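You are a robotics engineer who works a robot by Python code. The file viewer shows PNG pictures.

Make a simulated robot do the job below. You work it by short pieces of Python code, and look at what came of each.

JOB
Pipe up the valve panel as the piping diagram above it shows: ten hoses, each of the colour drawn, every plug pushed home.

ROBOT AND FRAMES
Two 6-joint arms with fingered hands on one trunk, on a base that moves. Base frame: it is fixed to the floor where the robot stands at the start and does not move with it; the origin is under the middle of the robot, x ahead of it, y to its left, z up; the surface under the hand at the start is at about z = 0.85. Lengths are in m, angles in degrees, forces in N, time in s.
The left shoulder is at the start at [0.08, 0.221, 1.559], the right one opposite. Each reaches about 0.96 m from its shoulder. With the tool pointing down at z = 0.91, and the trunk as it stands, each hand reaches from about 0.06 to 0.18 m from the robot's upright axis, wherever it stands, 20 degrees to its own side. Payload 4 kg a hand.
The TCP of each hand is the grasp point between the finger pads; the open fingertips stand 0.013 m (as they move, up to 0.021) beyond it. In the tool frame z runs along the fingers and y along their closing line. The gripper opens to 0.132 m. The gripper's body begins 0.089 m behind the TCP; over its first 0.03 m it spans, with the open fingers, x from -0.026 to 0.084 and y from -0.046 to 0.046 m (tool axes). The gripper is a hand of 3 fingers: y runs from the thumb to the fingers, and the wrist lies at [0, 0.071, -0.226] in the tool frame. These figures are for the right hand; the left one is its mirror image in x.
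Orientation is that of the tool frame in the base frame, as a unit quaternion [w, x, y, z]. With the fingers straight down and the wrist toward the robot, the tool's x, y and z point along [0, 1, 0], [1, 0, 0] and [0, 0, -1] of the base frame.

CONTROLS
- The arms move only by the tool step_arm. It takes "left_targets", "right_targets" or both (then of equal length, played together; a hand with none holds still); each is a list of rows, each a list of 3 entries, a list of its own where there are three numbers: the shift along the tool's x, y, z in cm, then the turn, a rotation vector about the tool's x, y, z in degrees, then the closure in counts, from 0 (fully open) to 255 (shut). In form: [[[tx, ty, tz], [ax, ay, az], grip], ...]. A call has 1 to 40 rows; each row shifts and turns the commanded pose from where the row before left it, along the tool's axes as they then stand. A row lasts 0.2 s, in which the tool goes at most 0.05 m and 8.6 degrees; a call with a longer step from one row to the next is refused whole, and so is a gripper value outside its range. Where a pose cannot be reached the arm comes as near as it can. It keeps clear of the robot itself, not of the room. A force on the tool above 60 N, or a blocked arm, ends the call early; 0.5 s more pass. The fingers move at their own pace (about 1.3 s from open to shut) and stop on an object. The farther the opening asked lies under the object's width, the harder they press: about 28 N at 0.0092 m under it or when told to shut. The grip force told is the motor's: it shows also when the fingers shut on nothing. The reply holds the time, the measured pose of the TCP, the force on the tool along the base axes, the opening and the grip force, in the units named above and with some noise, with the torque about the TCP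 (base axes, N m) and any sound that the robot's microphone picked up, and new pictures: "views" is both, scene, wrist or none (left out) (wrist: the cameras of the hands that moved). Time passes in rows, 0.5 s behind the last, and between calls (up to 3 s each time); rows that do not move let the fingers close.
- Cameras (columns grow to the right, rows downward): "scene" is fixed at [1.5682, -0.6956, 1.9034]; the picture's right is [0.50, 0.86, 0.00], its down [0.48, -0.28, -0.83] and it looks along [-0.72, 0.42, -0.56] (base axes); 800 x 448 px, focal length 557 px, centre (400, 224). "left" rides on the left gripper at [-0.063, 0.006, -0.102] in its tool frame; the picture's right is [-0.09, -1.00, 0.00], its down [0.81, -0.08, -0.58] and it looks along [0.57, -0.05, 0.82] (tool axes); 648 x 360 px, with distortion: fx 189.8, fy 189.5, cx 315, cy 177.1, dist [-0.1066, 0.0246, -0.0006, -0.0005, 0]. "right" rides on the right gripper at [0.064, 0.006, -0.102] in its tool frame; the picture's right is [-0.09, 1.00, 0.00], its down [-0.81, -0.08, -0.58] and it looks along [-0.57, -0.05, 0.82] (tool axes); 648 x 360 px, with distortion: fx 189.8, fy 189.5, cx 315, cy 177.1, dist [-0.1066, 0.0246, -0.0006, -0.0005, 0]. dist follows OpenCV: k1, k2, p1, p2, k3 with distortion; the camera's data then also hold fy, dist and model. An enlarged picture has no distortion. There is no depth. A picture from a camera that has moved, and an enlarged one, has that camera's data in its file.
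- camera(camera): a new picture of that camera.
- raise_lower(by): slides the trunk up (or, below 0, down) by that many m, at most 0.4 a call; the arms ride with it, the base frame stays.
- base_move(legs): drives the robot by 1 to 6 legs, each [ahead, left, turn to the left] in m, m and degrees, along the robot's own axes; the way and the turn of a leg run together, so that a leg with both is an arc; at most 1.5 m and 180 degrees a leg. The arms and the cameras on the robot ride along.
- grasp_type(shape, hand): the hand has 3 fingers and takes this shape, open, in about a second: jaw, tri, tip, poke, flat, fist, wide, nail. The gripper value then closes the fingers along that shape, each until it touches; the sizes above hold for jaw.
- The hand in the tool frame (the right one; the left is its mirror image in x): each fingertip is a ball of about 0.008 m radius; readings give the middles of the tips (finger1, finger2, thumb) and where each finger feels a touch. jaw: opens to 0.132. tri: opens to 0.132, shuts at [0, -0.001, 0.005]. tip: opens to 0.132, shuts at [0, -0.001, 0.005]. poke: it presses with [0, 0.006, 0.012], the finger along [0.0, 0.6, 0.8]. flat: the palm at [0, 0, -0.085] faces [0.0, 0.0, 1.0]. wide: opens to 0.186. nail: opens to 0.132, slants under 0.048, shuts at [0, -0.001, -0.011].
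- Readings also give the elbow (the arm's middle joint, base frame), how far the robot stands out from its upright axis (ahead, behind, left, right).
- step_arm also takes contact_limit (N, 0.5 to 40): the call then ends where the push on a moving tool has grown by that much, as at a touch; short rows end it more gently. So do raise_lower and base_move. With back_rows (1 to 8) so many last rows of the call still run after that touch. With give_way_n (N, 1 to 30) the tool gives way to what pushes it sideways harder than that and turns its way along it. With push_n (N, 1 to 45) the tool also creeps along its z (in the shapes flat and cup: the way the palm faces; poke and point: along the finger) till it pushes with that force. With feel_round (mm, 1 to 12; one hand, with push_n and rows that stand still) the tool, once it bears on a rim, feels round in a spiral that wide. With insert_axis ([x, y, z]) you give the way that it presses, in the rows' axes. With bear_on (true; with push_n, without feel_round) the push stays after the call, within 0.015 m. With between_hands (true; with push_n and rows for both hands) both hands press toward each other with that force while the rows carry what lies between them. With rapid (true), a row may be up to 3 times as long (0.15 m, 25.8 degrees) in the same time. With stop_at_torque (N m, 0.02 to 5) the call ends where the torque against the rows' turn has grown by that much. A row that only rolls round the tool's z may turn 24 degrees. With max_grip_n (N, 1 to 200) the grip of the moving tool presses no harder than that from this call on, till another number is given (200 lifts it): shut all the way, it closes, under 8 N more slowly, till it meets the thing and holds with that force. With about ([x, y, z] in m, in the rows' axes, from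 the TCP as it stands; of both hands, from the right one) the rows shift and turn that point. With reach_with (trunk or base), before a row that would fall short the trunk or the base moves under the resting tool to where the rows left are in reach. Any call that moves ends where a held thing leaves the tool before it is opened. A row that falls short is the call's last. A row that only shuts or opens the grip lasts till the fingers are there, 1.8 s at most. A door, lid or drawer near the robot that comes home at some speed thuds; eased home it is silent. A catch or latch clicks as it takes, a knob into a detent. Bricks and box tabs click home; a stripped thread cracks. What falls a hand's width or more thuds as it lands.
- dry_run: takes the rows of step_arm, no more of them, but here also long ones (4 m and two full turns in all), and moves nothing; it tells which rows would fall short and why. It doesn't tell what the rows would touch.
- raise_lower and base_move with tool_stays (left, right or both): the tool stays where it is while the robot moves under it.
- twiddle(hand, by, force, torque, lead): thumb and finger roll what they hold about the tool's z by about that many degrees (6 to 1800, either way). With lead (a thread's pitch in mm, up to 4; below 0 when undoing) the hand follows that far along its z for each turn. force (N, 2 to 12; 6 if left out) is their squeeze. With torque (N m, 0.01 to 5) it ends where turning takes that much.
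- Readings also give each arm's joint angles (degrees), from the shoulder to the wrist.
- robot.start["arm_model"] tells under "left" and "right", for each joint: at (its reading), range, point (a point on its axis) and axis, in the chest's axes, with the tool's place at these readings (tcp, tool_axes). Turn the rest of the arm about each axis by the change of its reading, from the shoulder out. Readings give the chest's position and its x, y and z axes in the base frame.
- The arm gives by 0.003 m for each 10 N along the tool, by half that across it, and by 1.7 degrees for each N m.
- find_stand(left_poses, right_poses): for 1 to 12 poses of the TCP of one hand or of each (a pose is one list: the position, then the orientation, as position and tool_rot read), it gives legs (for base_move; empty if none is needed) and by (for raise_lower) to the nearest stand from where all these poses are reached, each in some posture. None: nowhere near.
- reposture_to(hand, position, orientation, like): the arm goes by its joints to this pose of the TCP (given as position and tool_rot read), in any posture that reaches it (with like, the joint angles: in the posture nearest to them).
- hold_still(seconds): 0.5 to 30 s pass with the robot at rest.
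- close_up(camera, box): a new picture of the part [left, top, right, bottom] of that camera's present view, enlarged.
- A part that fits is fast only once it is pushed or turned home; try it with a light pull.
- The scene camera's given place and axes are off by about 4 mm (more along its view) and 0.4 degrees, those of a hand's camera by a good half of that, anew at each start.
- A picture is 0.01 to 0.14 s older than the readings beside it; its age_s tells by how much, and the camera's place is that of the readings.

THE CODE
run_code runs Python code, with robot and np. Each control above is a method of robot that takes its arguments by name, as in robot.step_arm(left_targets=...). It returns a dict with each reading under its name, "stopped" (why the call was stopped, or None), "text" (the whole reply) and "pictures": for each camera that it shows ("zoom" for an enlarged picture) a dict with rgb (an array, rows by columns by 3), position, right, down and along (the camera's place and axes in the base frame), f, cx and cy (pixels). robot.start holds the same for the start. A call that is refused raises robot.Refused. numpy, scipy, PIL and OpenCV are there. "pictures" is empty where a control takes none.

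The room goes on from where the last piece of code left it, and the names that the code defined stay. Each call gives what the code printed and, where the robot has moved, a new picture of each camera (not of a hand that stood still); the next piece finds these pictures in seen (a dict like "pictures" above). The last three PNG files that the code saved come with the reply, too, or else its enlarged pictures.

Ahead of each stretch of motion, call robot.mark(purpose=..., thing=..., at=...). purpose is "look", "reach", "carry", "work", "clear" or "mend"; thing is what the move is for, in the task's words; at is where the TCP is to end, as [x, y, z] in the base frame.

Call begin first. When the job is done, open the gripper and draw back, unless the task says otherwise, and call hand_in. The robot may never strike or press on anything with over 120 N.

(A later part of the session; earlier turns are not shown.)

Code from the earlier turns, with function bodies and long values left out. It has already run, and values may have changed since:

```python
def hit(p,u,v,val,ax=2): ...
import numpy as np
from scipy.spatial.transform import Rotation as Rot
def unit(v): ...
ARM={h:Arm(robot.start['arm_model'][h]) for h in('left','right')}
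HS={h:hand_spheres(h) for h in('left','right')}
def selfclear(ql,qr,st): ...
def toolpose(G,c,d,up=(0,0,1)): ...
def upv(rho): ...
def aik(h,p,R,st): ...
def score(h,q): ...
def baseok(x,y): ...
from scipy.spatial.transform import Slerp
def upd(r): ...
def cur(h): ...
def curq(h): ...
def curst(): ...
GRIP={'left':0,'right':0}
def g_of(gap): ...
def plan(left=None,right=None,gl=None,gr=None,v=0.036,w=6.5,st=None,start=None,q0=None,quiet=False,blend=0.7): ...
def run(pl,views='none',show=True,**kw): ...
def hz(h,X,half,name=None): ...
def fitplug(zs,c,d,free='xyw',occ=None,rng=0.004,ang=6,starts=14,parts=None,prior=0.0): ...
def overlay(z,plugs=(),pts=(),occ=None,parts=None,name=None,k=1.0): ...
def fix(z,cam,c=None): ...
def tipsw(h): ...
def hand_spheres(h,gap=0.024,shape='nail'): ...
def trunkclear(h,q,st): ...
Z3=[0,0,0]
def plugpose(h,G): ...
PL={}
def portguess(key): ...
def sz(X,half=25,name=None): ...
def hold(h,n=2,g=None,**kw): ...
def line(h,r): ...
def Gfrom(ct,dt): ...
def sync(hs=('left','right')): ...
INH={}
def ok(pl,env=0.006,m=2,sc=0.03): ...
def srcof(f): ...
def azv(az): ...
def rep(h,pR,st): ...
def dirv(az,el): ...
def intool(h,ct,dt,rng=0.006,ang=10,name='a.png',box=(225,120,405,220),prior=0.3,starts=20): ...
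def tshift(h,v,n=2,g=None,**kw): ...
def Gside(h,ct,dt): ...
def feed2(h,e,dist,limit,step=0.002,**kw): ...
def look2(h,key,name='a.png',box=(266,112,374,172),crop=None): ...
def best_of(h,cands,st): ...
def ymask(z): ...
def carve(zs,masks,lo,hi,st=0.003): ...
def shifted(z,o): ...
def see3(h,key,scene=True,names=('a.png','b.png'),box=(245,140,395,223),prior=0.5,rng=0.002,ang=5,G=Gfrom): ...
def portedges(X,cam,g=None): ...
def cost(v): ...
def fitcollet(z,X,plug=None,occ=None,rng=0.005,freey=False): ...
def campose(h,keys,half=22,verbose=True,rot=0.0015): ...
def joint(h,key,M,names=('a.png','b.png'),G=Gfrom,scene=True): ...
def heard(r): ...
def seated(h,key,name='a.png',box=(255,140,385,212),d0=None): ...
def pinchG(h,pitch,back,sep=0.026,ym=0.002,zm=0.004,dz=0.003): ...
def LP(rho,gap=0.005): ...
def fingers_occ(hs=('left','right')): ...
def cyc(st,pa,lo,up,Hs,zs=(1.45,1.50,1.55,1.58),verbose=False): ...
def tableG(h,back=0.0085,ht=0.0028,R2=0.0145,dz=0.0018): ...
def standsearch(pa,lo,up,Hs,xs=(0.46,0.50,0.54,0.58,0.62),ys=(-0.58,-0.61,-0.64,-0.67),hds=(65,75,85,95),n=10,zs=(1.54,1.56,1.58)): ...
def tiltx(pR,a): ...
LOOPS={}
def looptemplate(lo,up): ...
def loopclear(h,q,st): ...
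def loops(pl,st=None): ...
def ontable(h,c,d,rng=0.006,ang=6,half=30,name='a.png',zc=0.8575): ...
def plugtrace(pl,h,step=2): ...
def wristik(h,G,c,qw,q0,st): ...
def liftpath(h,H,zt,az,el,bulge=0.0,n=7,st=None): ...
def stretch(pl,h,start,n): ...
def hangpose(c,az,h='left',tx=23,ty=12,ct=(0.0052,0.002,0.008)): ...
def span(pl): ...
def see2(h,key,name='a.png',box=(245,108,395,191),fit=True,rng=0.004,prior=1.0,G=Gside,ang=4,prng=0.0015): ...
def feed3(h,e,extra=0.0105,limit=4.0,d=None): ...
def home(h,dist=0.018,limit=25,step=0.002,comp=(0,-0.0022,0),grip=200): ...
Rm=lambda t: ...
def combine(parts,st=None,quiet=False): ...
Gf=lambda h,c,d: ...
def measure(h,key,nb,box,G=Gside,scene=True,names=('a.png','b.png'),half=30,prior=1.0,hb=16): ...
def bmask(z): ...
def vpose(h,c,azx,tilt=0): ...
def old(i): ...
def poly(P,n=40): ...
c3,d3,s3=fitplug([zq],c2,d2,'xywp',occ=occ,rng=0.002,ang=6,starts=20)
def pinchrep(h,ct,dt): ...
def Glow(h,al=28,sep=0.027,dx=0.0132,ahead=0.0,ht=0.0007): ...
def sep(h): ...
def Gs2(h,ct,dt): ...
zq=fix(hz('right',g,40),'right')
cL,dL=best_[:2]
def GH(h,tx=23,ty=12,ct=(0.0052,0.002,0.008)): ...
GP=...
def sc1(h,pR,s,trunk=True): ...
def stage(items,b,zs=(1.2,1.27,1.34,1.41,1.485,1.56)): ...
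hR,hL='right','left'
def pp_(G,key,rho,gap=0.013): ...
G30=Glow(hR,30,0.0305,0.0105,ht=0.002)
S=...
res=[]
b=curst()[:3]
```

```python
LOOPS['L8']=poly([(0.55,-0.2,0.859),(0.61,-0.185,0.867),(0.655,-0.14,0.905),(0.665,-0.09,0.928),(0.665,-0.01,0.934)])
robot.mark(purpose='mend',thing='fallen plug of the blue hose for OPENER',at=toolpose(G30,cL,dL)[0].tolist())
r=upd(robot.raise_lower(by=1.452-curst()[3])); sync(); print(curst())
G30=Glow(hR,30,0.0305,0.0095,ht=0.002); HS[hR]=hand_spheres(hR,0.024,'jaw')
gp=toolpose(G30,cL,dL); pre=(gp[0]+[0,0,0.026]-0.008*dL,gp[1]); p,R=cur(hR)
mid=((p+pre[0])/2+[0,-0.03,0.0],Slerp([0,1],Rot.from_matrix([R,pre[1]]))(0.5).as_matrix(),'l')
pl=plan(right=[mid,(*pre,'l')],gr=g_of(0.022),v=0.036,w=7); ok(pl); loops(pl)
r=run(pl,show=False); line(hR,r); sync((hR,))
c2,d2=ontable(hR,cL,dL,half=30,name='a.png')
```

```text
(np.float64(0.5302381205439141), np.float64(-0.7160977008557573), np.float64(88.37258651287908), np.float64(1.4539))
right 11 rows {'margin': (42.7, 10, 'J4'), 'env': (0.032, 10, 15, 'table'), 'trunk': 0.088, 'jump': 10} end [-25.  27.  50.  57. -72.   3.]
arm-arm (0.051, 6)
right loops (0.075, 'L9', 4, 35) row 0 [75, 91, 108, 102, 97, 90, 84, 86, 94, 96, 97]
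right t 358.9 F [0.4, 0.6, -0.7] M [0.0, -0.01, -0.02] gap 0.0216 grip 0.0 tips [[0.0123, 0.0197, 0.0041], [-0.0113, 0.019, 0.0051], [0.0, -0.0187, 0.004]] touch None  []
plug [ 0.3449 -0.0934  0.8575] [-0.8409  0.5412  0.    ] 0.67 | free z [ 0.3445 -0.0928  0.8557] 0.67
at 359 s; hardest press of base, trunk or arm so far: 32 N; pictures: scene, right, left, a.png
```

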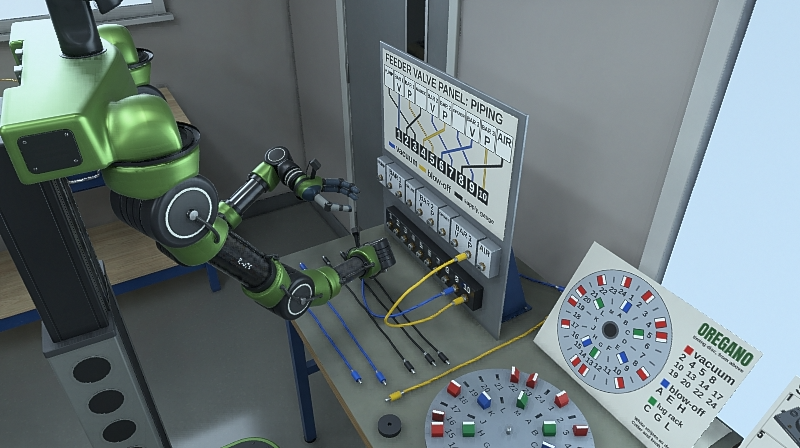

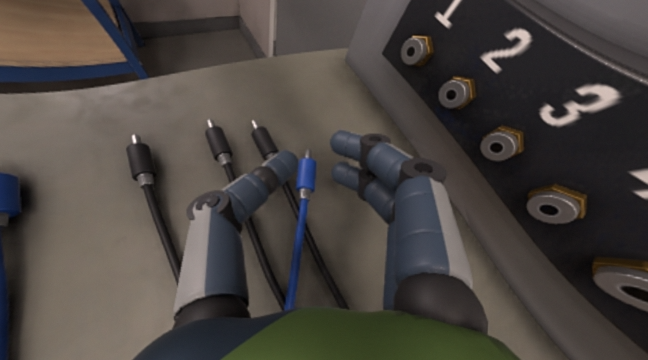

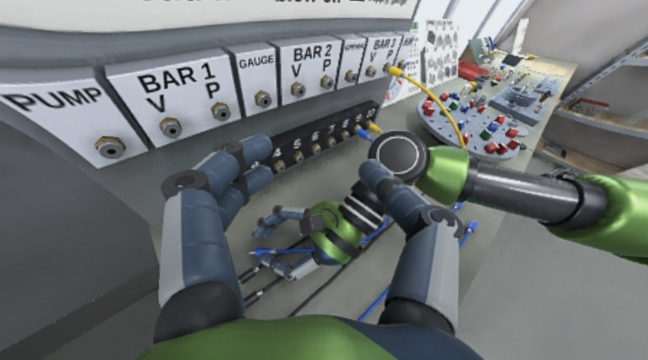

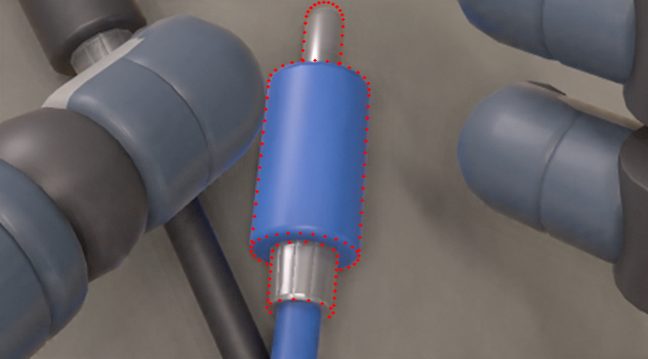

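```python
Gq=Glow(hR,30,0.0305,0.0072,ahead=-0.002,ht=0.002); gp=toolpose(Gq,c2,d2)
pl=plan(right=[(gp[0]+[0,0,0.012],gp[1],'l'),(gp[0]+[0,0,-0.004],gp[1],'l')],gr=g_of(0.018),v=0.005,w=3)
r=run(pl,contact_limit=2.5,show=False); line(hR,r); sync((hR,)); print(tipsw(hR)); p,R=cur(hR); print('tcp off',(p-gp[0])*1e3)
ct0=-Gq[0].T@Gq[1]; dt0=Gq[0].T[:,0]
ct,dt,_=intool(hR,R.T@(c2-p),R.T@d2,rng=0.003,ang=5,box=(250,125,390,203),name='a.png'); pinchrep(hR,ct,dt)
```

```text
right 9 rows {'margin': (29.3, 8, 'J2'), 'env': (0.004, 8, 15, 'table'), 'trunk': 0.202, 'jump': 3} end [-25.  34.  31.  64. -67.  -5.]
arm-arm (0.07, 0)
right t 361.1 F [-0.5, 0.1, 2.6] M [-0.08, 0.02, 0.01] gap 0.0169 grip 0.1 tips [[0.0121, 0.0172, 0.0052], [-0.0128, 0.0173, 0.0042], [-0.0001, -0.0176, 0.0042]] touch None stopped in row 9 (right hand): the force on the tool changed by as muc []
[[ 0.3413 -0.0771  0.8817]
 [ 0.3556 -0.0793  0.8614]
 [ 0.3325 -0.1083  0.8641]]
tcp off [ 0.478  -0.8781  3.5559]
right in tool [-12.1  -1.4   7.6] dir [0.468 0.081 0.88 ] score 0.66
f1 axial 10.7 radial [ 19.2  17.8 -11.8] 28.7
f2 axial -1.8 radial [ 0.1 18.9 -1.8] 19.0
th axial 1.3 radial [ 11.3 -16.3  -4.5] 20.3
at 361 s; hardest press of base, trunk or arm so far: 32 N; pictures: scene, right, a.png
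```

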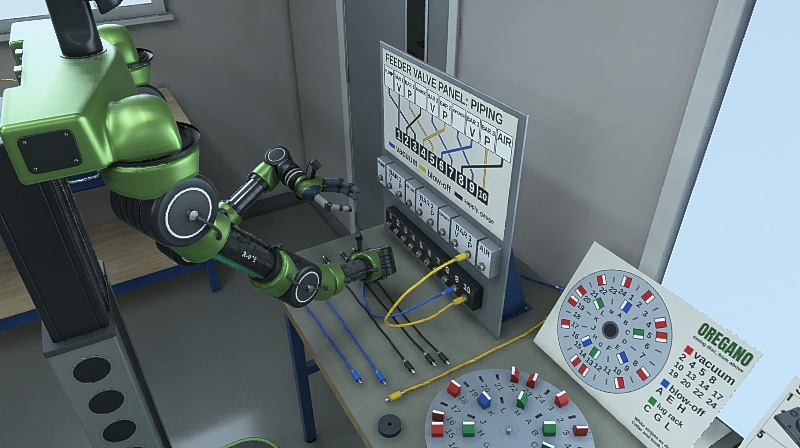

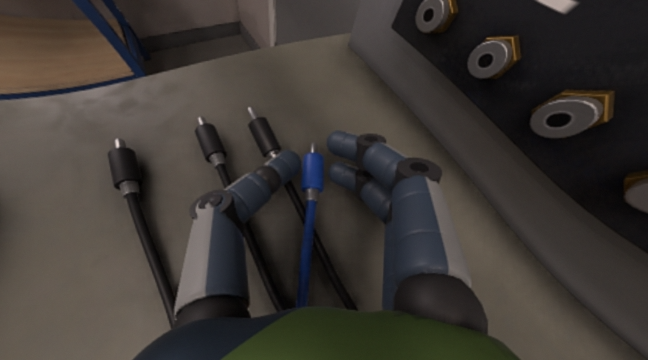

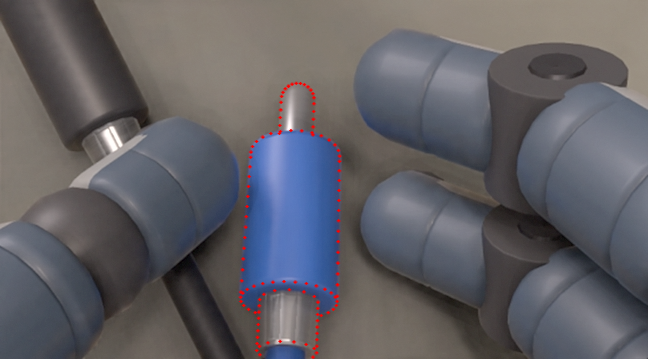

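```python
u=np.array([d2[1],-d2[0],0]); p,R=cur(hR)
rows=[[(R.T@(u*0.45+[0,0,0.02])).tolist(),Z3,GRIP[hR]],[(R.T@(u*0.45+[0,0,-0.12])).tolist(),Z3,GRIP[hR]],[(R.T@(u*0.35+[0,0,-0.2])).tolist(),Z3,GRIP[hR]],[(R.T@np.array([0,0,-0.15])).tolist(),Z3,GRIP[hR]]]
r=upd(robot.step_arm(right_targets=rows)); line(hR,r); sync((hR,)); print(tipsw(hR))
ct,dt,_=intool(hR,ct+[0.004,-0.002,-0.002],dt,rng=0.004,ang=10,box=(250,125,390,203),name='a.png'); pinchrep(hR,ct,dt)
```

```text
right t 362.7 F [-2.5, -3.7, 11.4] M [-0.25, 0.22, 0.04] gap 0.0184 grip 0.0 tips [[0.0121, 0.0172, 0.0052], [-0.0128, 0.0173, 0.0042], [-0.0003, -0.0197, 0.004]] touch [None, None, [-0.0004, -0.024, 0.0102]]  []
[[ 0.3494 -0.0678  0.8805]
 [ 0.3635 -0.0701  0.8601]
 [ 0.3399 -0.1011  0.8626]]
right in tool [-10.6  -6.4   6.8] dir [0.446 0.187 0.875] score 0.61
f1 axial 13.2 radial [ 16.9  21.2 -13.1] 30.1
f2 axial 1.2 radial [-2.7 23.5 -3.6] 23.9
th axial -0.3 radial [ 10.5 -13.2  -2.5] 17.0
at 363 s; hardest press of base, trunk or arm so far: 32 N; pictures: scene, right, a.png
```

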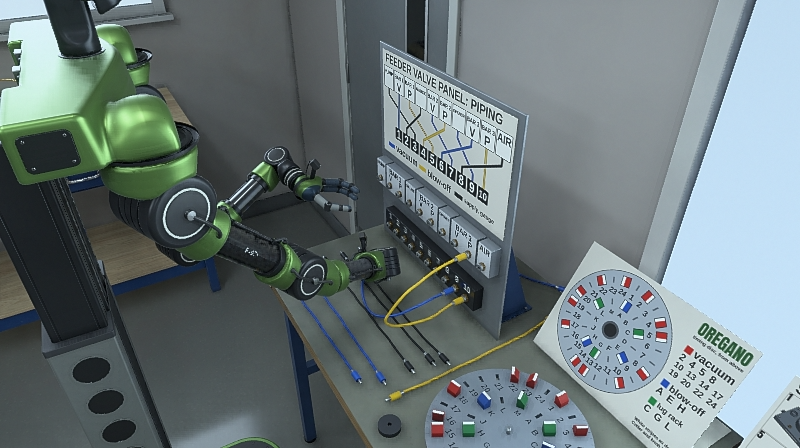

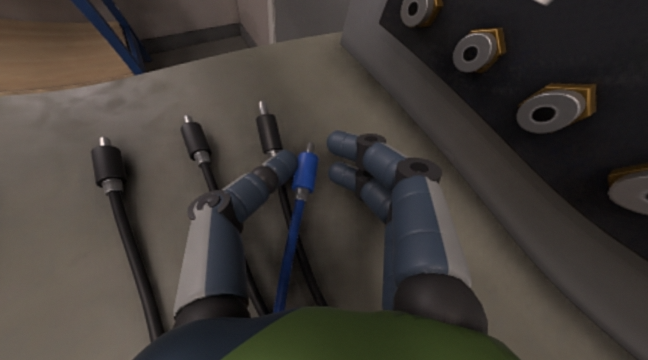

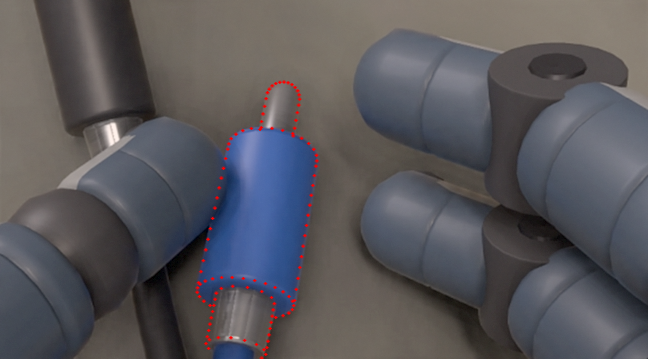

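```python
p,R=cur(hR); GRIP[hR]=255
rv=R.T@(d2*2.0)
print(Rot.from_rotvec(np.radians(2)*d2).as_matrix()@u)
r=upd(robot.step_arm(right_targets=[[(R.T@(np.array([0,0,0.17])-0.25*u)).tolist(),rv.tolist(),g_of(0.012)],[Z3,Z3,255]],max_grip_n=7)); line(hR,r); sync((hR,)); print(tipsw(hR),sep(hR))
ct,dt,_=intool(hR,(-0.009,0,0.006),dt,rng=0.003,ang=6,box=(260,135,380,202),name='a.png'); pinchrep(hR,ct,dt)
```

```text
[ 0.5408  0.8404 -0.0349]
right t 364.0 F [-0.3, -0.5, 2.7] M [-0.01, 0.0, 0.0] gap 0.0142 grip 6.7 tips [[0.0117, 0.0086, 0.004], [-0.0116, 0.0128, 0.0035], [0.0012, -0.0109, 0.0027]] touch [None, [-0.0141, 0.0096, 0.0095], [-0.0049, -0.0057, 0.0032]]  []
[[ 0.3459 -0.0748  0.8777]
 [ 0.3605 -0.0736  0.8591]
 [ 0.3433 -0.0933  0.8657]] (np.float64(26.9), np.float64(22.2))
right in tool [-11.1  -0.4   4.7] dir [0.495 0.227 0.838] score 0.63
f1 axial 12.8 radial [ 16.4   6.1 -11.4] 20.9
f2 axial 1.8 radial [-1.4 12.8 -2.6] 13.1
th axial 2.0 radial [ 11.3 -11.   -3.7] 16.2
at 364 s; hardest press of base, trunk or arm so far: 32 N; pictures: scene, right, a.png
```

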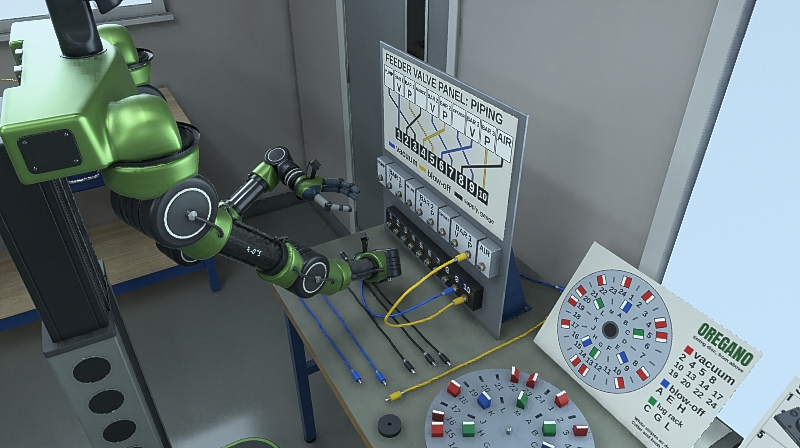

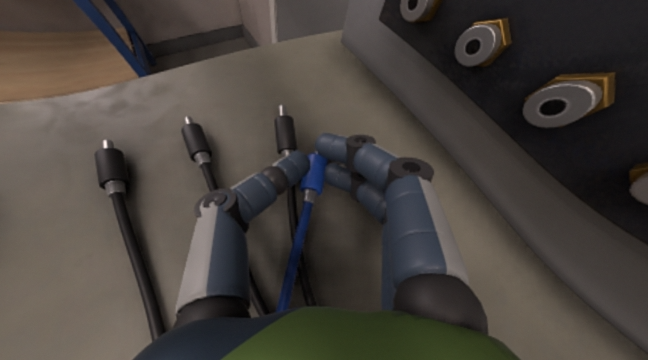

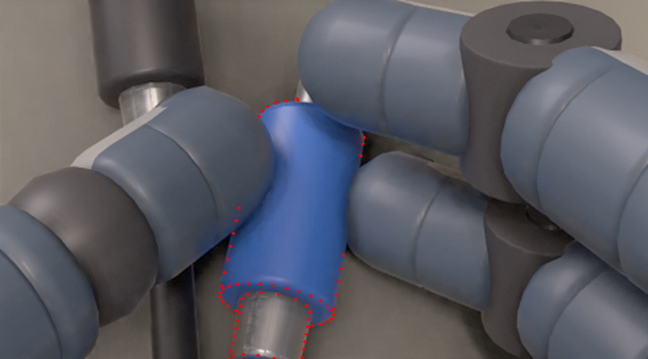

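```python
robot.mark(purpose='mend',thing='blue hose plug, hung over the front edge for a firm grip',at=[0.675,-0.428,0.81])
p,R=cur(hR); r=tshift(hR,R.T@np.array([0.003,0,0.018]),3,max_grip_n=6); line(hR,r); print(sep(hR)); sync((hR,))
ct,dt,_=intool(hR,ct,dt,rng=0.003,ang=6,box=(260,135,380,202),name='a.png'); pinchrep(hR,ct,dt)
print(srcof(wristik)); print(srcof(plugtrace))
```

```text
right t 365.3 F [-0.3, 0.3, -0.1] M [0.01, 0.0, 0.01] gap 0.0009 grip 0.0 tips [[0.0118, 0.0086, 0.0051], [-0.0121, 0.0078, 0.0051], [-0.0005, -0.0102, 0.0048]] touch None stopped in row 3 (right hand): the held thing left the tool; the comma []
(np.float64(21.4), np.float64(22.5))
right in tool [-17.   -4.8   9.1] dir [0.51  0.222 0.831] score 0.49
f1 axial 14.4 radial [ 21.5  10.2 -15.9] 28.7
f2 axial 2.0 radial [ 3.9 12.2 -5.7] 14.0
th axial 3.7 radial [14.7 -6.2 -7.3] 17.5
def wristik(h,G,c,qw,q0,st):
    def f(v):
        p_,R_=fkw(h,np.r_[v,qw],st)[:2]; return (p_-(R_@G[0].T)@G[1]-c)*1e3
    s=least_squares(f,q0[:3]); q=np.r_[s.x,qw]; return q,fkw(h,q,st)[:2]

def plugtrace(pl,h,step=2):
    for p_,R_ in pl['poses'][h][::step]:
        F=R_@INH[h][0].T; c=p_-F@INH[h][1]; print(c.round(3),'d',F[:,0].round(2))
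at 365 s; hardest press of base, trunk or arm so far: 32 N; pictures: scene, right, a.png
```

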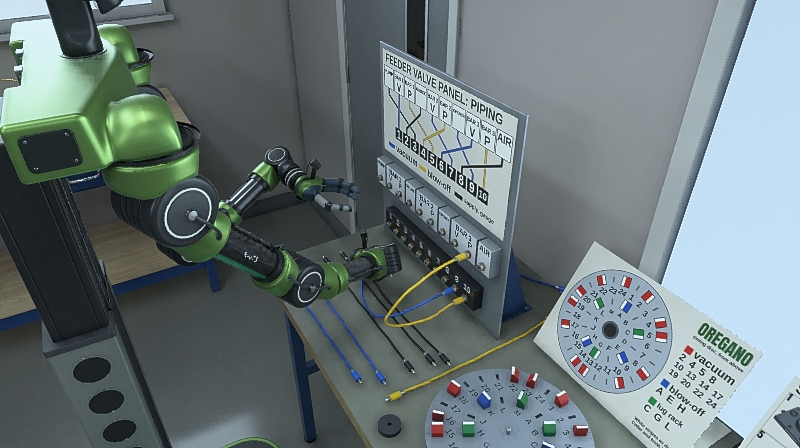

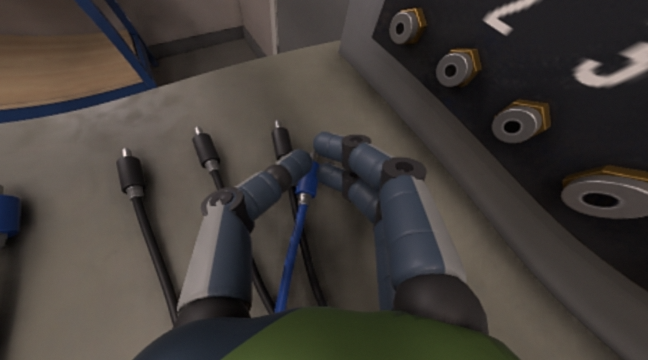

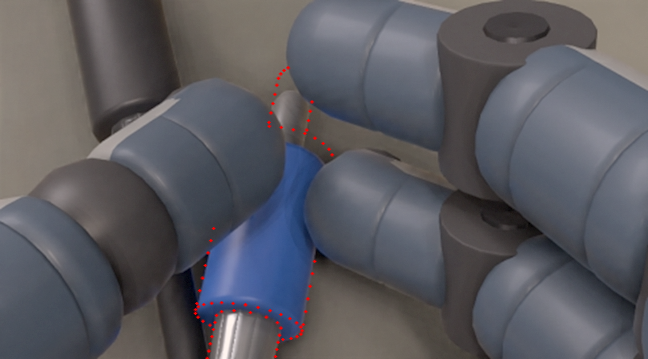

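```python
r=hold(hR,1,g_of(0.02)); sync((hR,)); p,R=cur(hR)
c3,d3=ontable(hR,(0.351,-0.084),azv(140),half=30,name='a.png',ang=10); print(np.degrees(np.arctan2(d3[1],d3[0])))
zq=fix(hz(hR,(0.31,-0.1,0.857),45),hR); k_=fitplug([zq],(0.305,-0.098,0.8575),azv(165),'xyw',occ=fingers_occ((hR,)),rng=0.012,ang=15,starts=30); print(k_); overlay(zq,[k_[:2],(c3,d3)],name='b.png')
for z in(1.454,1.43,1.41): print(z,rep(hR,toolpose(Glow(hR,22,0.0305,0.0108,ht=0.0012),(0.372,-0.058,0.8575),azv(128)),(*b,z)))
```

```text
Traceback (most recent call last):
  File "code220", line 2, in <module>
    c3,d3=ontable(hR,(0.351,-0.084),azv(140),half=30,name='a.png',ang=10); print(np.degrees(np.arctan2(d3[1],d3[0])))
          ~~~~~~~^^^^^^^^^^^^^^^^^^^^^^^^^^^^^^^^^^^^^^^^^^^^^^^^^^^^^^^^
  File "code154", line 2, in ontable
    zraw=hz(h,c,half); p,R=pose_from(zraw,h); STATE[h+'_position']=p.tolist(); STATE[h+'_tool_rot']=R2q(R).tolist(); z=fix(zraw,h); occ=fingers_occ((h,))
  File "code17", line 8, in hz
    P=robot.camera(camera=h)['pictures'][h]; u,v=proj(P,X); H,W=P['rgb'].shape[:2]
                                                 ~~~~^^^^^
  File "code3", line 17, in proj
    X=np.atleast_2d(X)-np.array(p['position']); c=np.stack([X@p['right'],X@p['down'],X@p['along']],1)
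      ~~~~~~~~~~~~~~~~^~~~~~~~~~~~~~~~~~~~~~~~
ValueError: operands could not be broadcast together with shapes (1,2) (3,)
at 367 s; hardest press of base, trunk or arm so far: 32 N; pictures: scene, right
```

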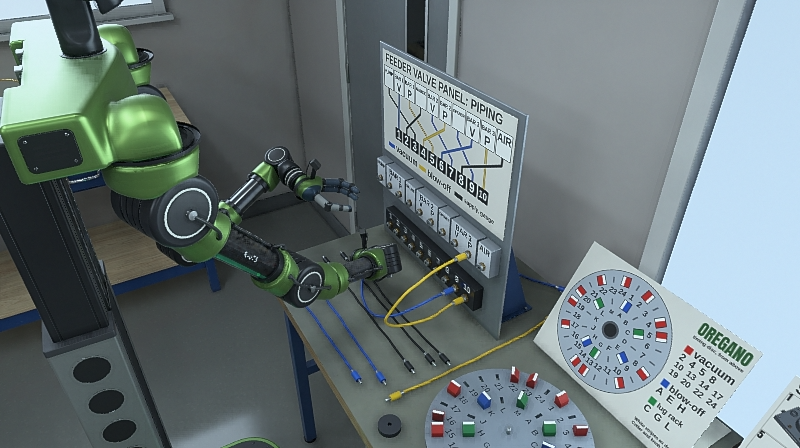

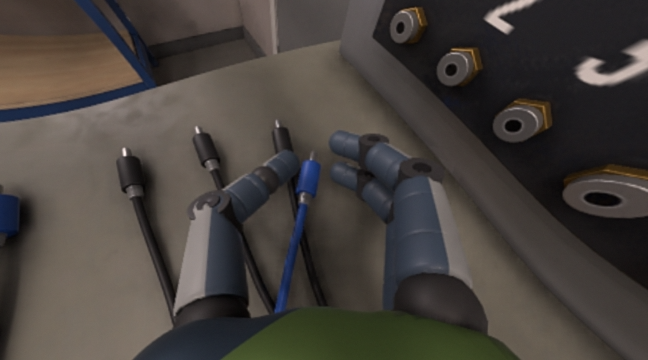

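```python
c3,d3=ontable(hR,np.array((0.351,-0.084,0.8575)),azv(140),half=30,name='a.png',ang=10); print(np.degrees(np.arctan2(d3[1],d3[0])))
zq=fix(hz(hR,np.array((0.32,-0.095,0.857)),45),hR); k_=fitplug([zq],(0.305,-0.093,0.8575),azv(155),'xyw',occ=fingers_occ((hR,)),rng=0.012,ang=15,starts=30); print(k_); overlay(zq,[k_[:2],(c3,d3)],name='b.png')
for z in(1.454,1.43,1.41): print(z,rep(hR,toolpose(Glow(hR,22,0.0305,0.0108,ht=0.0012),(0.372,-0.058,0.8575),azv(128)),(*b,z)))
```

```text
plug [ 0.351  -0.0878  0.8575] [-0.763   0.6464  0.    ] 0.7 | free z [ 0.3508 -0.0875  0.8566] 0.71
139.7268071800366
(array([ 0.314 , -0.0912,  0.8575]), array([-0.9562,  0.2929,  0.    ]), np.float64(0.45763516873625887))
1.454 [-27, 26, 43, 67, -49, -4] m41/J2 env 0.001 table tr 0.19
1.43 [-27, 23, 52, 63, -51, 3] m49/J2 env 0.001 table tr 0.18
1.41 [-27, 22, 58, 60, -53, 8] m55/J2 env 0.001 table tr 0.17
at 367 s; hardest press of base, trunk or arm so far: 32 N; pictures: a.png, b.png
```

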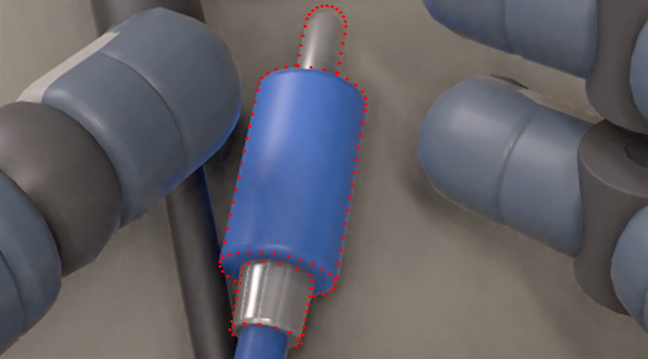

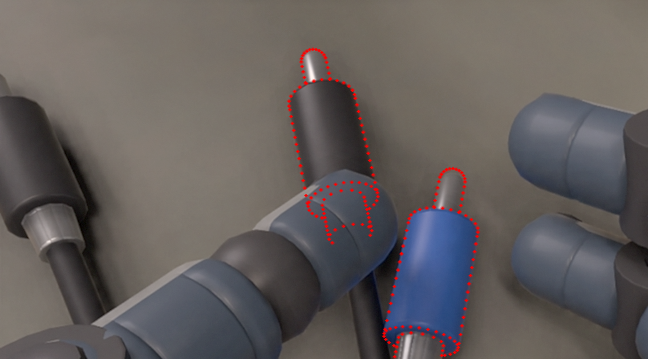

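```python
Gs=Glow(hR,28,0.028,0.0058,ht=0.0055); gp=toolpose(Gs,c3,d3); print((gp[0]+np.array([[-0.012,0.012,0.0045],[0,-0.012,0.004]])@gp[1].T).round(4))
pl=plan(right=[(gp[0]+[0,0,0.006],gp[1],'l'),(gp[0],gp[1],'l')],v=0.005,w=3)
r=run(pl,contact_limit=2.0,show=False); line(hR,r)
r=hold(hR,1,255,max_grip_n=4); line(hR,r); sync((hR,)); print(tipsw(hR),sep(hR))
cN=np.array([0.372,-0.058,0.8575]); tg=toolpose(Gs,cN,azv(128)); p,R=cur(hR)
pl=plan(right=[(np.r_[tg[0][:2],p[2]],tg[1],'l')],v=0.009,w=4); r=run(pl,show=False); line(hR,r)
r=hold(hR,2,g_of(0.021)); sync((hR,))
c4,d4=ontable(hR,cN,azv(128),half=30,name='a.png',ang=12,rng=0.008); print(np.degrees(np.arctan2(d4[1],d4[0])))
```

```text
[[ 0.361  -0.0796  0.8603]
 [ 0.3412 -0.0968  0.8659]]
right 7 rows {'margin': (36.7, 0, 'J2'), 'env': (0.011, 6, 15, 'table'), 'trunk': 0.195, 'jump': 3} end [-26.  27.  44.  66. -62.   3.]
arm-arm (0.081, 0)
right t 368.7 F [1.1, -0.6, 1.9] M [0.0, 0.05, 0.07] gap 0.0189 grip 0.0 tips [[0.012, 0.0187, 0.0053], [-0.0125, 0.0181, 0.0043], [-0.0002, -0.019, 0.0041]] touch [None, None, [-0.0018, -0.0201, 0.015]]  []
right t 370.2 F [-0.11, -0.34, 0.82] M [0.01, 0.02, -0.03] gap 0.0004 grip 2.6 tips [[0.0117, 0.0041, 0.005], [-0.0114, 0.0158, 0.0046], [-0.0003, -0.006, 0.0041]] touch [None, [-0.0109, 0.0101, 0.0063], [-0.0006, 0.0001, 0.0052]]  []
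[[ 0.3443 -0.0824  0.8786]
 [ 0.3627 -0.0769  0.8613]
 [ 0.3447 -0.0926  0.8666]] (np.float64(24.5), np.float64(15.7))
right 7 rows {'margin': (41.8, 0, 'J2'), 'env': (0.011, 0, 15, 'table'), 'trunk': 0.19, 'jump': 3} end [-27.  26.  46.  66. -52.   9.]
arm-arm (0.093, 0)
right t 372.5 F [-0.5, -0.5, 0.8] M [0.04, 0.03, 0.02] gap 0.0004 grip 3.0 tips [[0.0127, 0.005, 0.0047], [-0.0114, 0.0158, 0.0046], [0.0001, -0.0056, 0.0036]] touch [None, [-0.0097, 0.0096, 0.0067], [-0.0019, -0.0008, 0.0066]]  []
plug [ 0.3648 -0.0594  0.8575] [-0.6184  0.7859  0.    ] 0.61 | free z [ 0.3647 -0.0592  0.8571] 0.61
128.19916172780955
at 374 s; hardest press of base, trunk or arm so far: 32 N; pictures: scene, right, a.png
```

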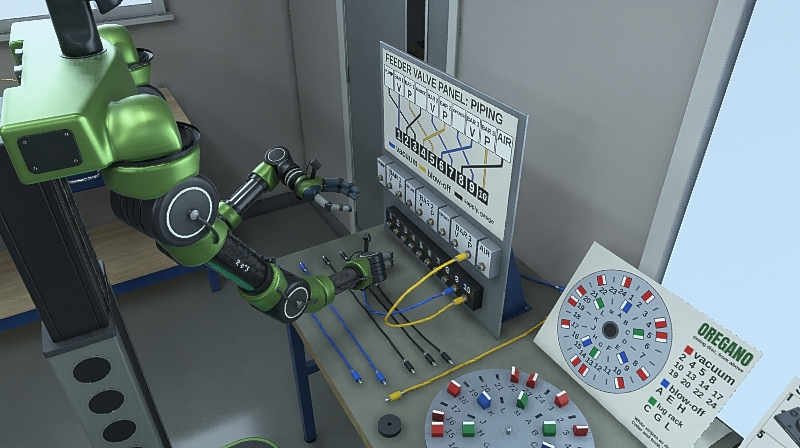

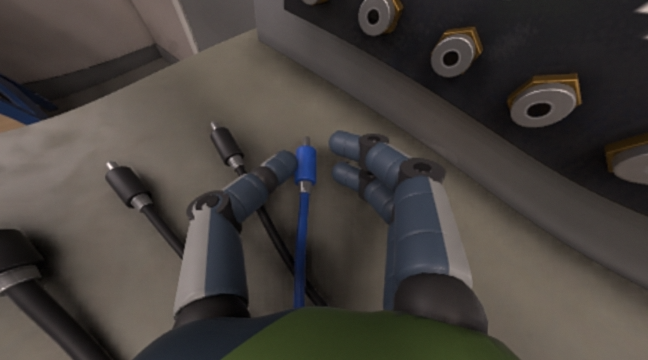

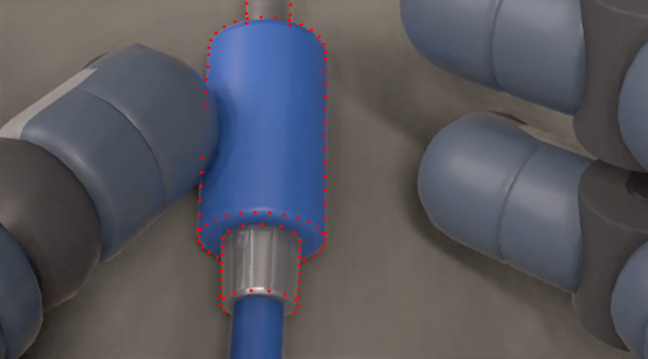

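```python
G25=Glow(hR,24,0.0305,0.0105,ht=0.0015); gp=toolpose(G25,c4,d4); p,R=cur(hR); print((gp[0]-p)*1e3)
pl=plan(right=[(np.r_[gp[0][:2],p[2]-0.001],gp[1],'l'),(gp[0]+[0,0,-0.003],gp[1],'l')],gr=g_of(0.0175),v=0.003,w=3)
for i,r_ in enumerate(pl['rows'][hR]): r_[2]=g_of(0.021) if i<2 else g_of(0.0175)
r=run(pl,contact_limit=3,show=False); line(hR,r); sync((hR,)); print(tipsw(hR)); p,R=cur(hR); print('tcp off',(p-gp[0])*1e3)
ct0=-G25[0].T@G25[1]; dt0=G25[0].T[:,0]
ct,dt,_=intool(hR,ct0,dt0,rng=0.003,ang=5,box=(250,125,390,203),name='a.png'); pinchrep(hR,ct,dt)
```

```text
[-7.2479 -1.3421 -4.0441]
right 8 rows {'margin': (40.3, 7, 'J2'), 'env': (-0.001, 7, 15, 'table'), 'trunk': 0.189, 'jump': 2} end [-27.  27.  42.  66. -49.  -1.]
arm-arm (0.098, 0)
right t 376.0 F [0.2, 0.0, 1.4] M [-0.1, 0.05, 0.01] gap 0.0178 grip 0.1 tips [[0.0121, 0.0164, 0.0045], [-0.0121, 0.0157, 0.0054], [0.0003, -0.0172, 0.0029]] touch None stopped in row 8 (right hand): the force on the tool changed by as muc []
[[ 0.3668 -0.0469  0.8805]
 [ 0.3784 -0.0491  0.8593]
 [ 0.351  -0.0713  0.8598]]
tcp off [0.4514 0.2096 0.6686]
right in tool [-9.8 -2.6  6.9] dir [0.388 0.097 0.917] score 0.67
f1 axial 8.1 radial [18.7 18.2 -9.8] 27.9
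f2 axial -0.5 radial [-2.2 18.3 -1. ] 18.5
th axial -1.2 radial [ 10.5 -14.5  -2.9] 18.1
at 376 s; hardest press of base, trunk or arm so far: 32 N; pictures: scene, right, a.png
```

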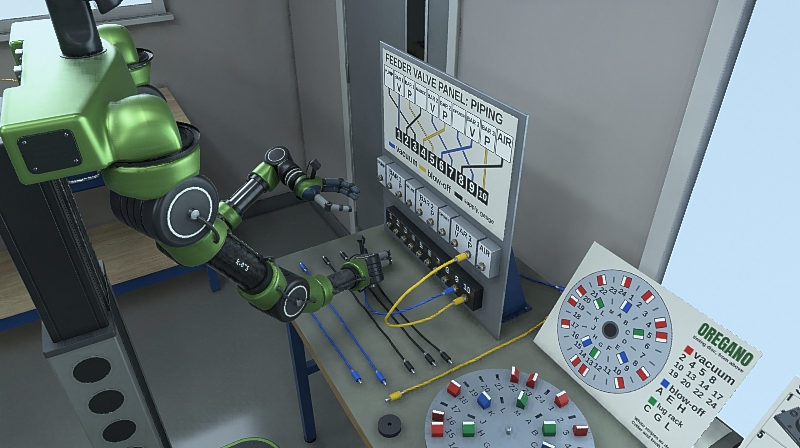

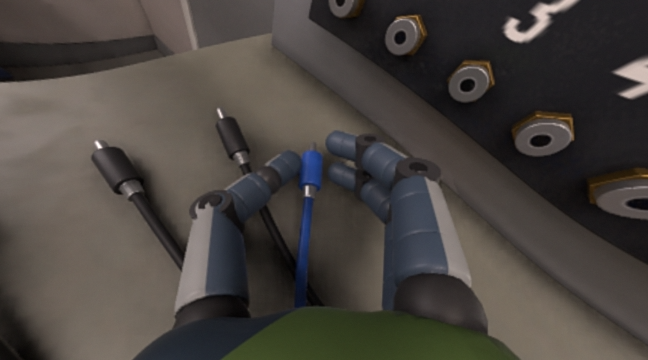

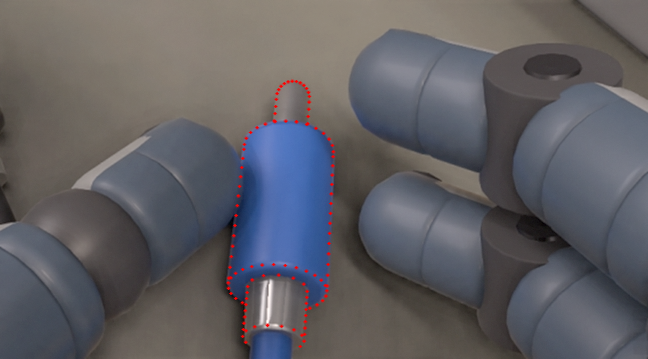

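```python
p,R=cur(hR); GRIP[hR]=255
r=upd(robot.step_arm(right_targets=[[(R.T@np.array([0,0,-0.13])).tolist(),Z3,255],[Z3,Z3,255]],max_grip_n=6)); line(hR,r); sync((hR,)); print(tipsw(hR),sep(hR))
r=tshift(hR,R.T@np.array([0.002,-0.002,0.016]),3); line(hR,r); print(sep(hR)); sync((hR,))
ct,dt,_=intool(hR,(-0.008,0.001,0.005),dt0,rng=0.003,ang=6,box=(260,135,380,202),name='a.png'); pinchrep(hR,ct,dt)
INH[hR]=Gs2(hR,ct,dt0); HS[hR]=hand_spheres(hR,0.008,'jaw'); st=curst(); c0=plugpose(hR,INH[hR])[0]
cE=np.array([0.675,-0.43,0.803]); eR=toolpose(INH[hR],cE,unit((0,-0.3,-1)),-azv(78)); print(rep(hR,eR,st)); q0=curq(hR); q1=aik(hR,*eR,st)[0]
path=np.array([c0,(0.375,-0.14,0.89),(0.41,-0.235,0.895),(0.48,-0.325,0.895),(0.57,-0.395,0.885),(0.64,-0.428,0.855),cE]); W=[]; q=q0
for i,t in enumerate((0.1,0.26,0.46,0.68,0.88,1.0)):
    q,pR=wristik(hR,INH[hR],path[i+1],(q0+(q1-q0)*t)[3:],q,st); W.append((*pR,'l'))
pl=plan(right=W,v=0.028,w=6,blend=1.2); loops(pl); plugtrace(pl,hR,2)
```

```text
right t 377.3 F [-0.7, 0.5, 3.0] M [-0.13, 0.04, 0.02] gap 0.0038 grip 4.2 tips [[0.012, 0.0029, 0.0069], [-0.0125, 0.0135, 0.0051], [-0.0002, -0.0143, 0.0045]] touch [None, [-0.0099, 0.0056, 0.0048], [-0.0043, -0.0069, 0.0059]]  []
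[[ 0.3569 -0.0553  0.8748]
 [ 0.3777 -0.0522  0.8582]
 [ 0.3528 -0.0696  0.8596]] (np.float64(30.4), np.float64(21.2))
right t 378.4 F [0.1, -0.4, -0.2] M [0.01, 0.0, 0.01] gap 0.0037 grip 6.4 tips [[0.0117, 0.0, 0.0037], [-0.0116, 0.013, 0.0062], [0.0002, -0.0109, 0.0029]] touch [None, [-0.0111, 0.0073, 0.006], [-0.003, -0.0058, 0.0041]]  []
(np.float64(26.9), np.float64(15.9))
right in tool [-7.6  0.8  5.5] dir [0.518 0.081 0.851] score 0.61
f1 axial 8.4 radial [14.9 -1.5 -9. ] 17.5
f2 axial -0.5 radial [-3.7 12.2  1.1] 12.8
th axial 0.9 radial [  7.3 -11.8  -3.3] 14.3
[-45, -22, 107, -39, -108, -54] m7/J4 env 0.035 table tr 0.08
right 28 rows {'margin': (7.5, 27, 'J4'), 'env': (0.021, 0, 15, 'table'), 'trunk': 0.048, 'jump': 7} end [ -45.  -22.  107.  -39. -107.  -54.]
arm-arm (0.088, 0)
right loops (0.075, 'L8', 23, 0) row 3 [80, 79, 77, 75, 77, 82, 91, 102, 113, 116, 119, 123, 128, 134, 141, 150, 161, 173, 184, 193, 202, 211, 213, 211, 207, 203, 199, 198]
[ 0.368 -0.068  0.874] d [-0.63  0.78  0.01]
[ 0.372 -0.111  0.884] d [-0.71  0.7   0.05]
[ 0.382 -0.158  0.891] d [-0.8   0.59  0.06]
[ 0.398 -0.202  0.893] d [-0.88  0.48  0.02]
[ 0.418 -0.244  0.895] d [-0.93  0.38 -0.05]
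[ 0.446 -0.281  0.895] d [-0.95  0.28 -0.16]
[ 0.476 -0.317  0.895] d [-0.94  0.19 -0.29]
[ 0.509 -0.347  0.892] d [-0.89  0.11 -0.44]
[ 0.544 -0.375  0.888] d [-0.81  0.04 -0.58]
[ 0.577 -0.397  0.881] d [-0.7  -0.03 -0.72]
[ 0.606 -0.412  0.87 ] d [-0.55 -0.1  -0.83]
[ 0.633 -0.424  0.856] d [-0.38 -0.16 -0.91]
[ 0.655 -0.429  0.832] d [-0.19 -0.22 -0.96]
[ 0.673 -0.43   0.807] d [-0.02 -0.28 -0.96]
at 379 s; hardest press of base, trunk or arm so far: 32 N; pictures: scene, right, a.png
```

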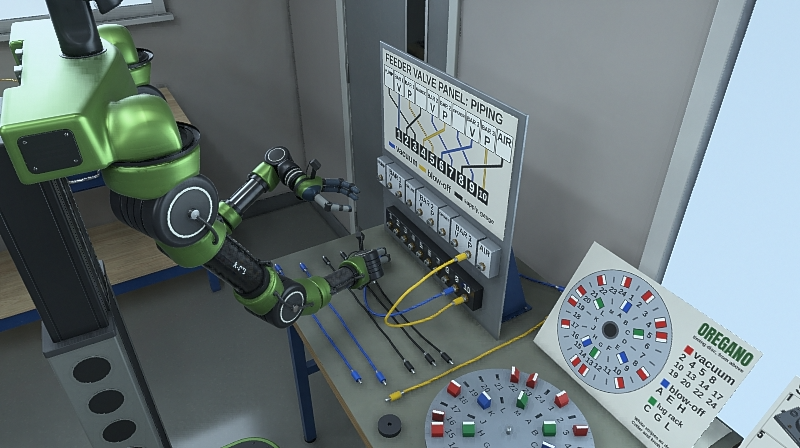

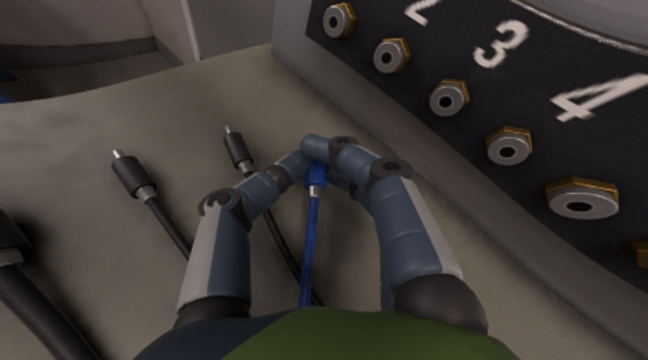

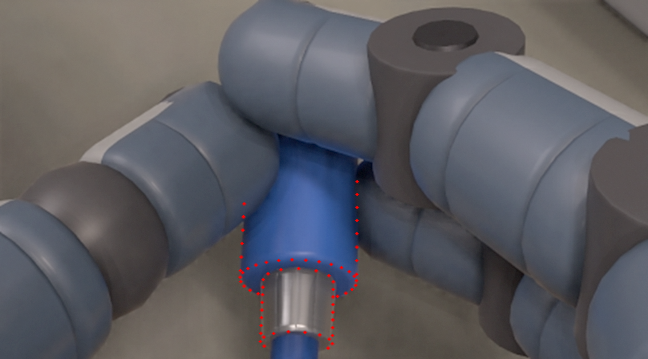

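```python
ok(pl); r=run(pl,show=False); line(hR,r); print(sep(hR)); sync((hR,)); p,R=cur(hR)
z=sz(p+[0,0.06,0.03],45,'a.png')
```

```text
right t 380.5 F [-0.8, 0.2, -0.1] M [-0.05, 0.02, 0.02] gap 0.0001 grip 5.4 tips [[0.0124, 0.0036, 0.005], [-0.0121, 0.0055, 0.0053], [0.0001, -0.0076, 0.0036]] touch None stopped in row 8 (right hand): the held thing left the tool; the comma []
(np.float64(18.0), np.float64(16.7))
Traceback (most recent call last):
  File "code225", line 2, in <module>
    z=sz(p+[0,0.06,0.03],45,'a.png')
  File "code45", line 34, in sz
    u,v=proj(S,X); z=robot.close_up(camera='scene',box=[int(max(0,u-half*1.78)),int(max(0,v-half)),int(min(800,u+half*1.78)),int(min(448,v+half))])['pictures']['zoom']
        ~~~~^^^^^
  File "code3", line 17, in proj
    X=np.atleast_2d(X)-np.array(p['position']); c=np.stack([X@p['right'],X@p['down'],X@p['along']],1)
                                ~^^^^^^^^^^^^
KeyError: 'position'
at 380 s; hardest press of base, trunk or arm so far: 32 N; pictures: scene, right
```

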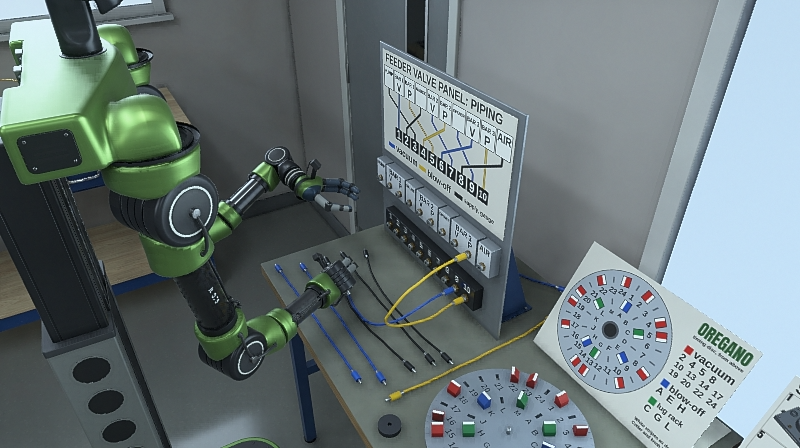

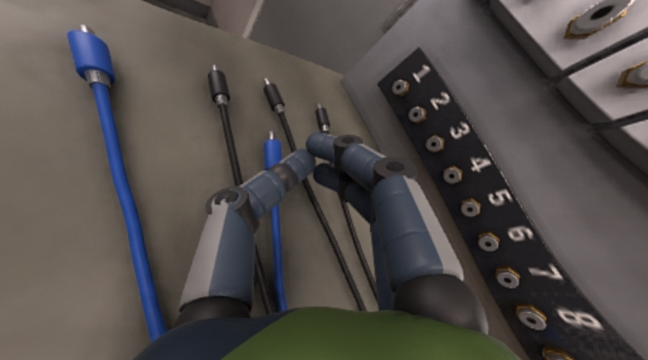

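```python
STG=S; S=robot.camera(camera='scene')['pictures']['scene']
P=fix(robot.camera(camera=hR)['pictures'][hR],hR); g=hit(P,272,152,0.8575,2); print(g)
zq=fix(hz(hR,g,36),hR); zl=fix(hz(hL,g,40),hL)
best_=max((fitplug([zq],g,azv(a),'xyw',occ=fingers_occ((hR,)),rng=0.008,ang=10,starts=10) for a in(150,165)),key=lambda t:t[2]); print(best_)
cL,dL=best_[:2]; print(np.degrees(np.arctan2(dL[1],dL[0]))); overlay(zq,[(cL,dL)],name='a.png'); overlay(zl,[(cL,dL)],name='b.png')
GV={h:Gfrom(np.array([0.0,-0.0006,0.0075]),np.array([1. if h=='right' else -1.,0,0])) for h in ARM}   # nose towards the camera
GW={h:Gfrom(np.array([0.0,-0.0006,0.0075]),np.array([-1. if h=='right' else 1.,0,0])) for h in ARM}   # nose away from it
for h in ARM: HS[h]=hand_spheres(h,0.02,'jaw')
for z in(1.454,1.5,1.54,1.58):
    s=(*b,z); print(z,'R',rep(hR,toolpose(GV[hR],cL,dL),s),'| L',rep(hL,toolpose(GW[hL],cL,dL),s))
    for th in(0,35): print('    edge',th,rep(hR,toolpose(GV[hR],(0.665,-0.445,0.83),dirv(255,-th)),s))
```

```text
[ 0.3551 -0.1772  0.8575]
(array([ 0.3602, -0.1782,  0.8575]), array([-0.9336,  0.3582,  0.    ]), np.float64(0.7584793516606418))
159.01019729890052
1.454 R none | L [-6, 23, 68, -11, -130, -17] m-14/J4 env 0.014 table tr 0.20
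    edge 0 [-38, -18, 110, -29, -122, -48] m-7/J4 env 0.032 table tr 0.07
    edge 35 [-67, -25, 108, -38, -119, -4] m-3/J4 env 0.049 table tr 0.08
1.5 R none | L [-6, 24, 58, -10, -121, -15] m-6/J4 env 0.014 table tr 0.21
    edge 0 [-38, -17, 102, -27, -116, -44] m0/J4 env 0.031 table tr 0.07
    edge 35 [-67, -23, 99, -36, -113, 0] m2/J4 env 0.049 table tr 0.08
1.54 R none | L [-6, 27, 46, -9, -113, -13] m2/J4 env 0.014 table tr 0.23
    edge 0 [-38, -15, 94, -25, -110, -41] m5/J4 env 0.031 table tr 0.06
    edge 35 [-67, -21, 90, -35, -108, 4] m7/J4 env 0.049 table tr 0.08
1.58 R none | L [-6, 35, 25, -8, -99, -11] m15/J4 env 0.014 table tr 0.27
    edge 0 [-38, -13, 85, -25, -104, -38] m11/J4 env 0.031 table tr 0.06
    edge 35 [-67, -18, 80, -34, -102, 8] m12/J4 env 0.049 table tr 0.08
at 380 s; hardest press of base, trunk or arm so far: 32 N; pictures: a.png, b.png
```

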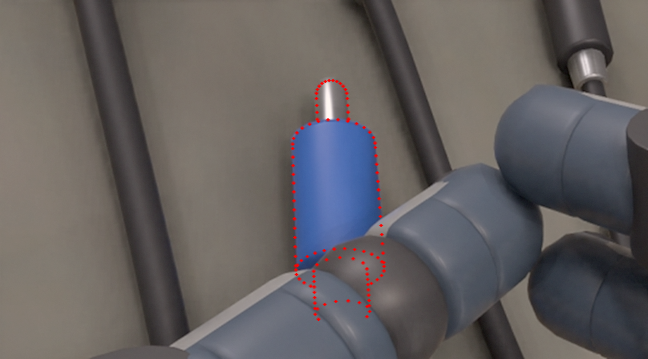

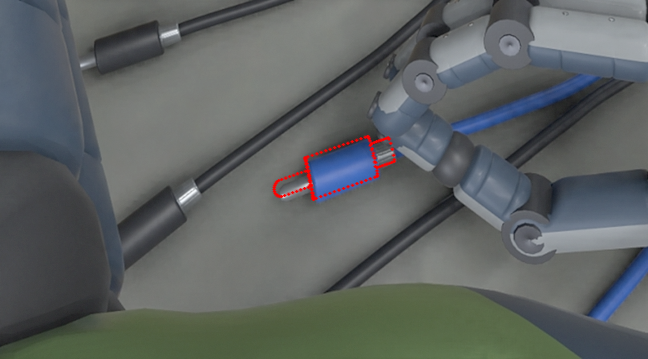

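```python
sync(); ZT=1.572; dz=ZT-curst()[3]; s2=(*curst()[:3],ZT)
gp=toolpose(GW[hL],cL,dL); pre=(gp[0]+[0,0,0.028],gp[1]); print(rep(hL,gp,s2),rep(hL,pre,s2))
for az,th in((262,0),(262,30),(240,30),(225,20)):
    e_=toolpose(GW[hL],(0.64,-0.445,0.83),dirv(az,-th)); print(az,th,rep(hL,e_,s2))
wr=hangpose((0.80,-0.44,0.86),95,hR); print(rep(hR,wr,s2),selfclear(aik(hL,*toolpose(GW[hL],(0.64,-0.445,0.83),dirv(250,-30)),s2)[0],aik(hR,*wr,s2)[0],s2))
for el in(55,70,90): print('  edge',el,rep(hR,toolpose(GH(hR),(0.645,-0.425,0.805),dirv(-90,-el),dirv(-90,90-el)),s2))
print('  U6',[sc1(hR,pp_(GP[hR],'U6',r_),s2).round() for r_ in(0,35,70,100)])
```

```text
[-7, 32, 31, -8, -103, -12] m12/J4 env 0.014 table tr 0.25 [-7, 28, 45, -9, -111, -13] m3/J4 env 0.042 table tr 0.23
262 0 [-51, -5, 79, 37, -49, 116] m55/J5 env 0.034 table tr 0.05
262 30 [-70, -13, 80, -10, -19, 151] m21/J5 env 0.050 table tr 0.06
240 30 [-58, -15, 82, 46, -31, 76] m48/J0 env 0.040 table tr 0.07
225 20 [-49, -10, 81, 47, -57, 67] m56/J1 env 0.030 table tr 0.06
[16, -36, 104, -27, -41, -91] m30/J1 env 0.051 table tr -0.03 0.09604412445562785
  edge 55 [-26, -7, 76, -20, -93, -65] m22/J4 env 0.003 table tr 0.05
  edge 70 [-32, -15, 85, -25, -84, -53] m31/J4 env 0.014 table tr 0.06
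  edge 90 [-46, -23, 88, -37, -74, -27] m41/J4 env 0.026 table tr 0.08
  U6 [np.float64(-4.0), np.float64(10.0), np.float64(22.0), np.float64(33.0)]
at 380 s; hardest press of base, trunk or arm so far: 32 N; pictures: none, as the robot has not moved
```

```python
qe=aik(hL,*toolpose(GW[hL],(0.635,-0.445,0.83),dirv(248,-28)),s2)[0]
for c_,az in(((0.76,-0.41,0.90),95),((0.76,-0.41,0.90),115),((0.75,-0.44,0.86),120),((0.76,-0.43,0.88),140),((0.74,-0.43,0.86),140)):
    wr=hangpose(c_,az,hR); q=aik(hR,*wr,s2)[0]; print(c_,az,rep(hR,wr,s2),round(selfclear(qe,q,s2),3))
```

```text
(0.76, -0.41, 0.9) 95 [-3, -35, 111, -32, -57, -75] m31/J1 env 0.059 table tr 0.03 0.083
(0.76, -0.41, 0.9) 115 [9, -34, 111, -15, -44, -113] m31/J1 env 0.057 table tr -0.01 0.086
(0.75, -0.44, 0.86) 120 [11, -35, 104, -12, -35, -119] m30/J1 env 0.039 table tr -0.01 0.06
(0.76, -0.43, 0.88) 140 [22, -32, 106, 17, -42, -168] m4/J5 env 0.043 table tr -0.04 0.073
(0.74, -0.43, 0.86) 140 [15, -32, 103, 12, -37, -159] m13/J5 env 0.025 table tr -0.02 0.056
at 380 s; hardest press of base, trunk or arm so far: 32 N; pictures: none, as the robot has not moved
```

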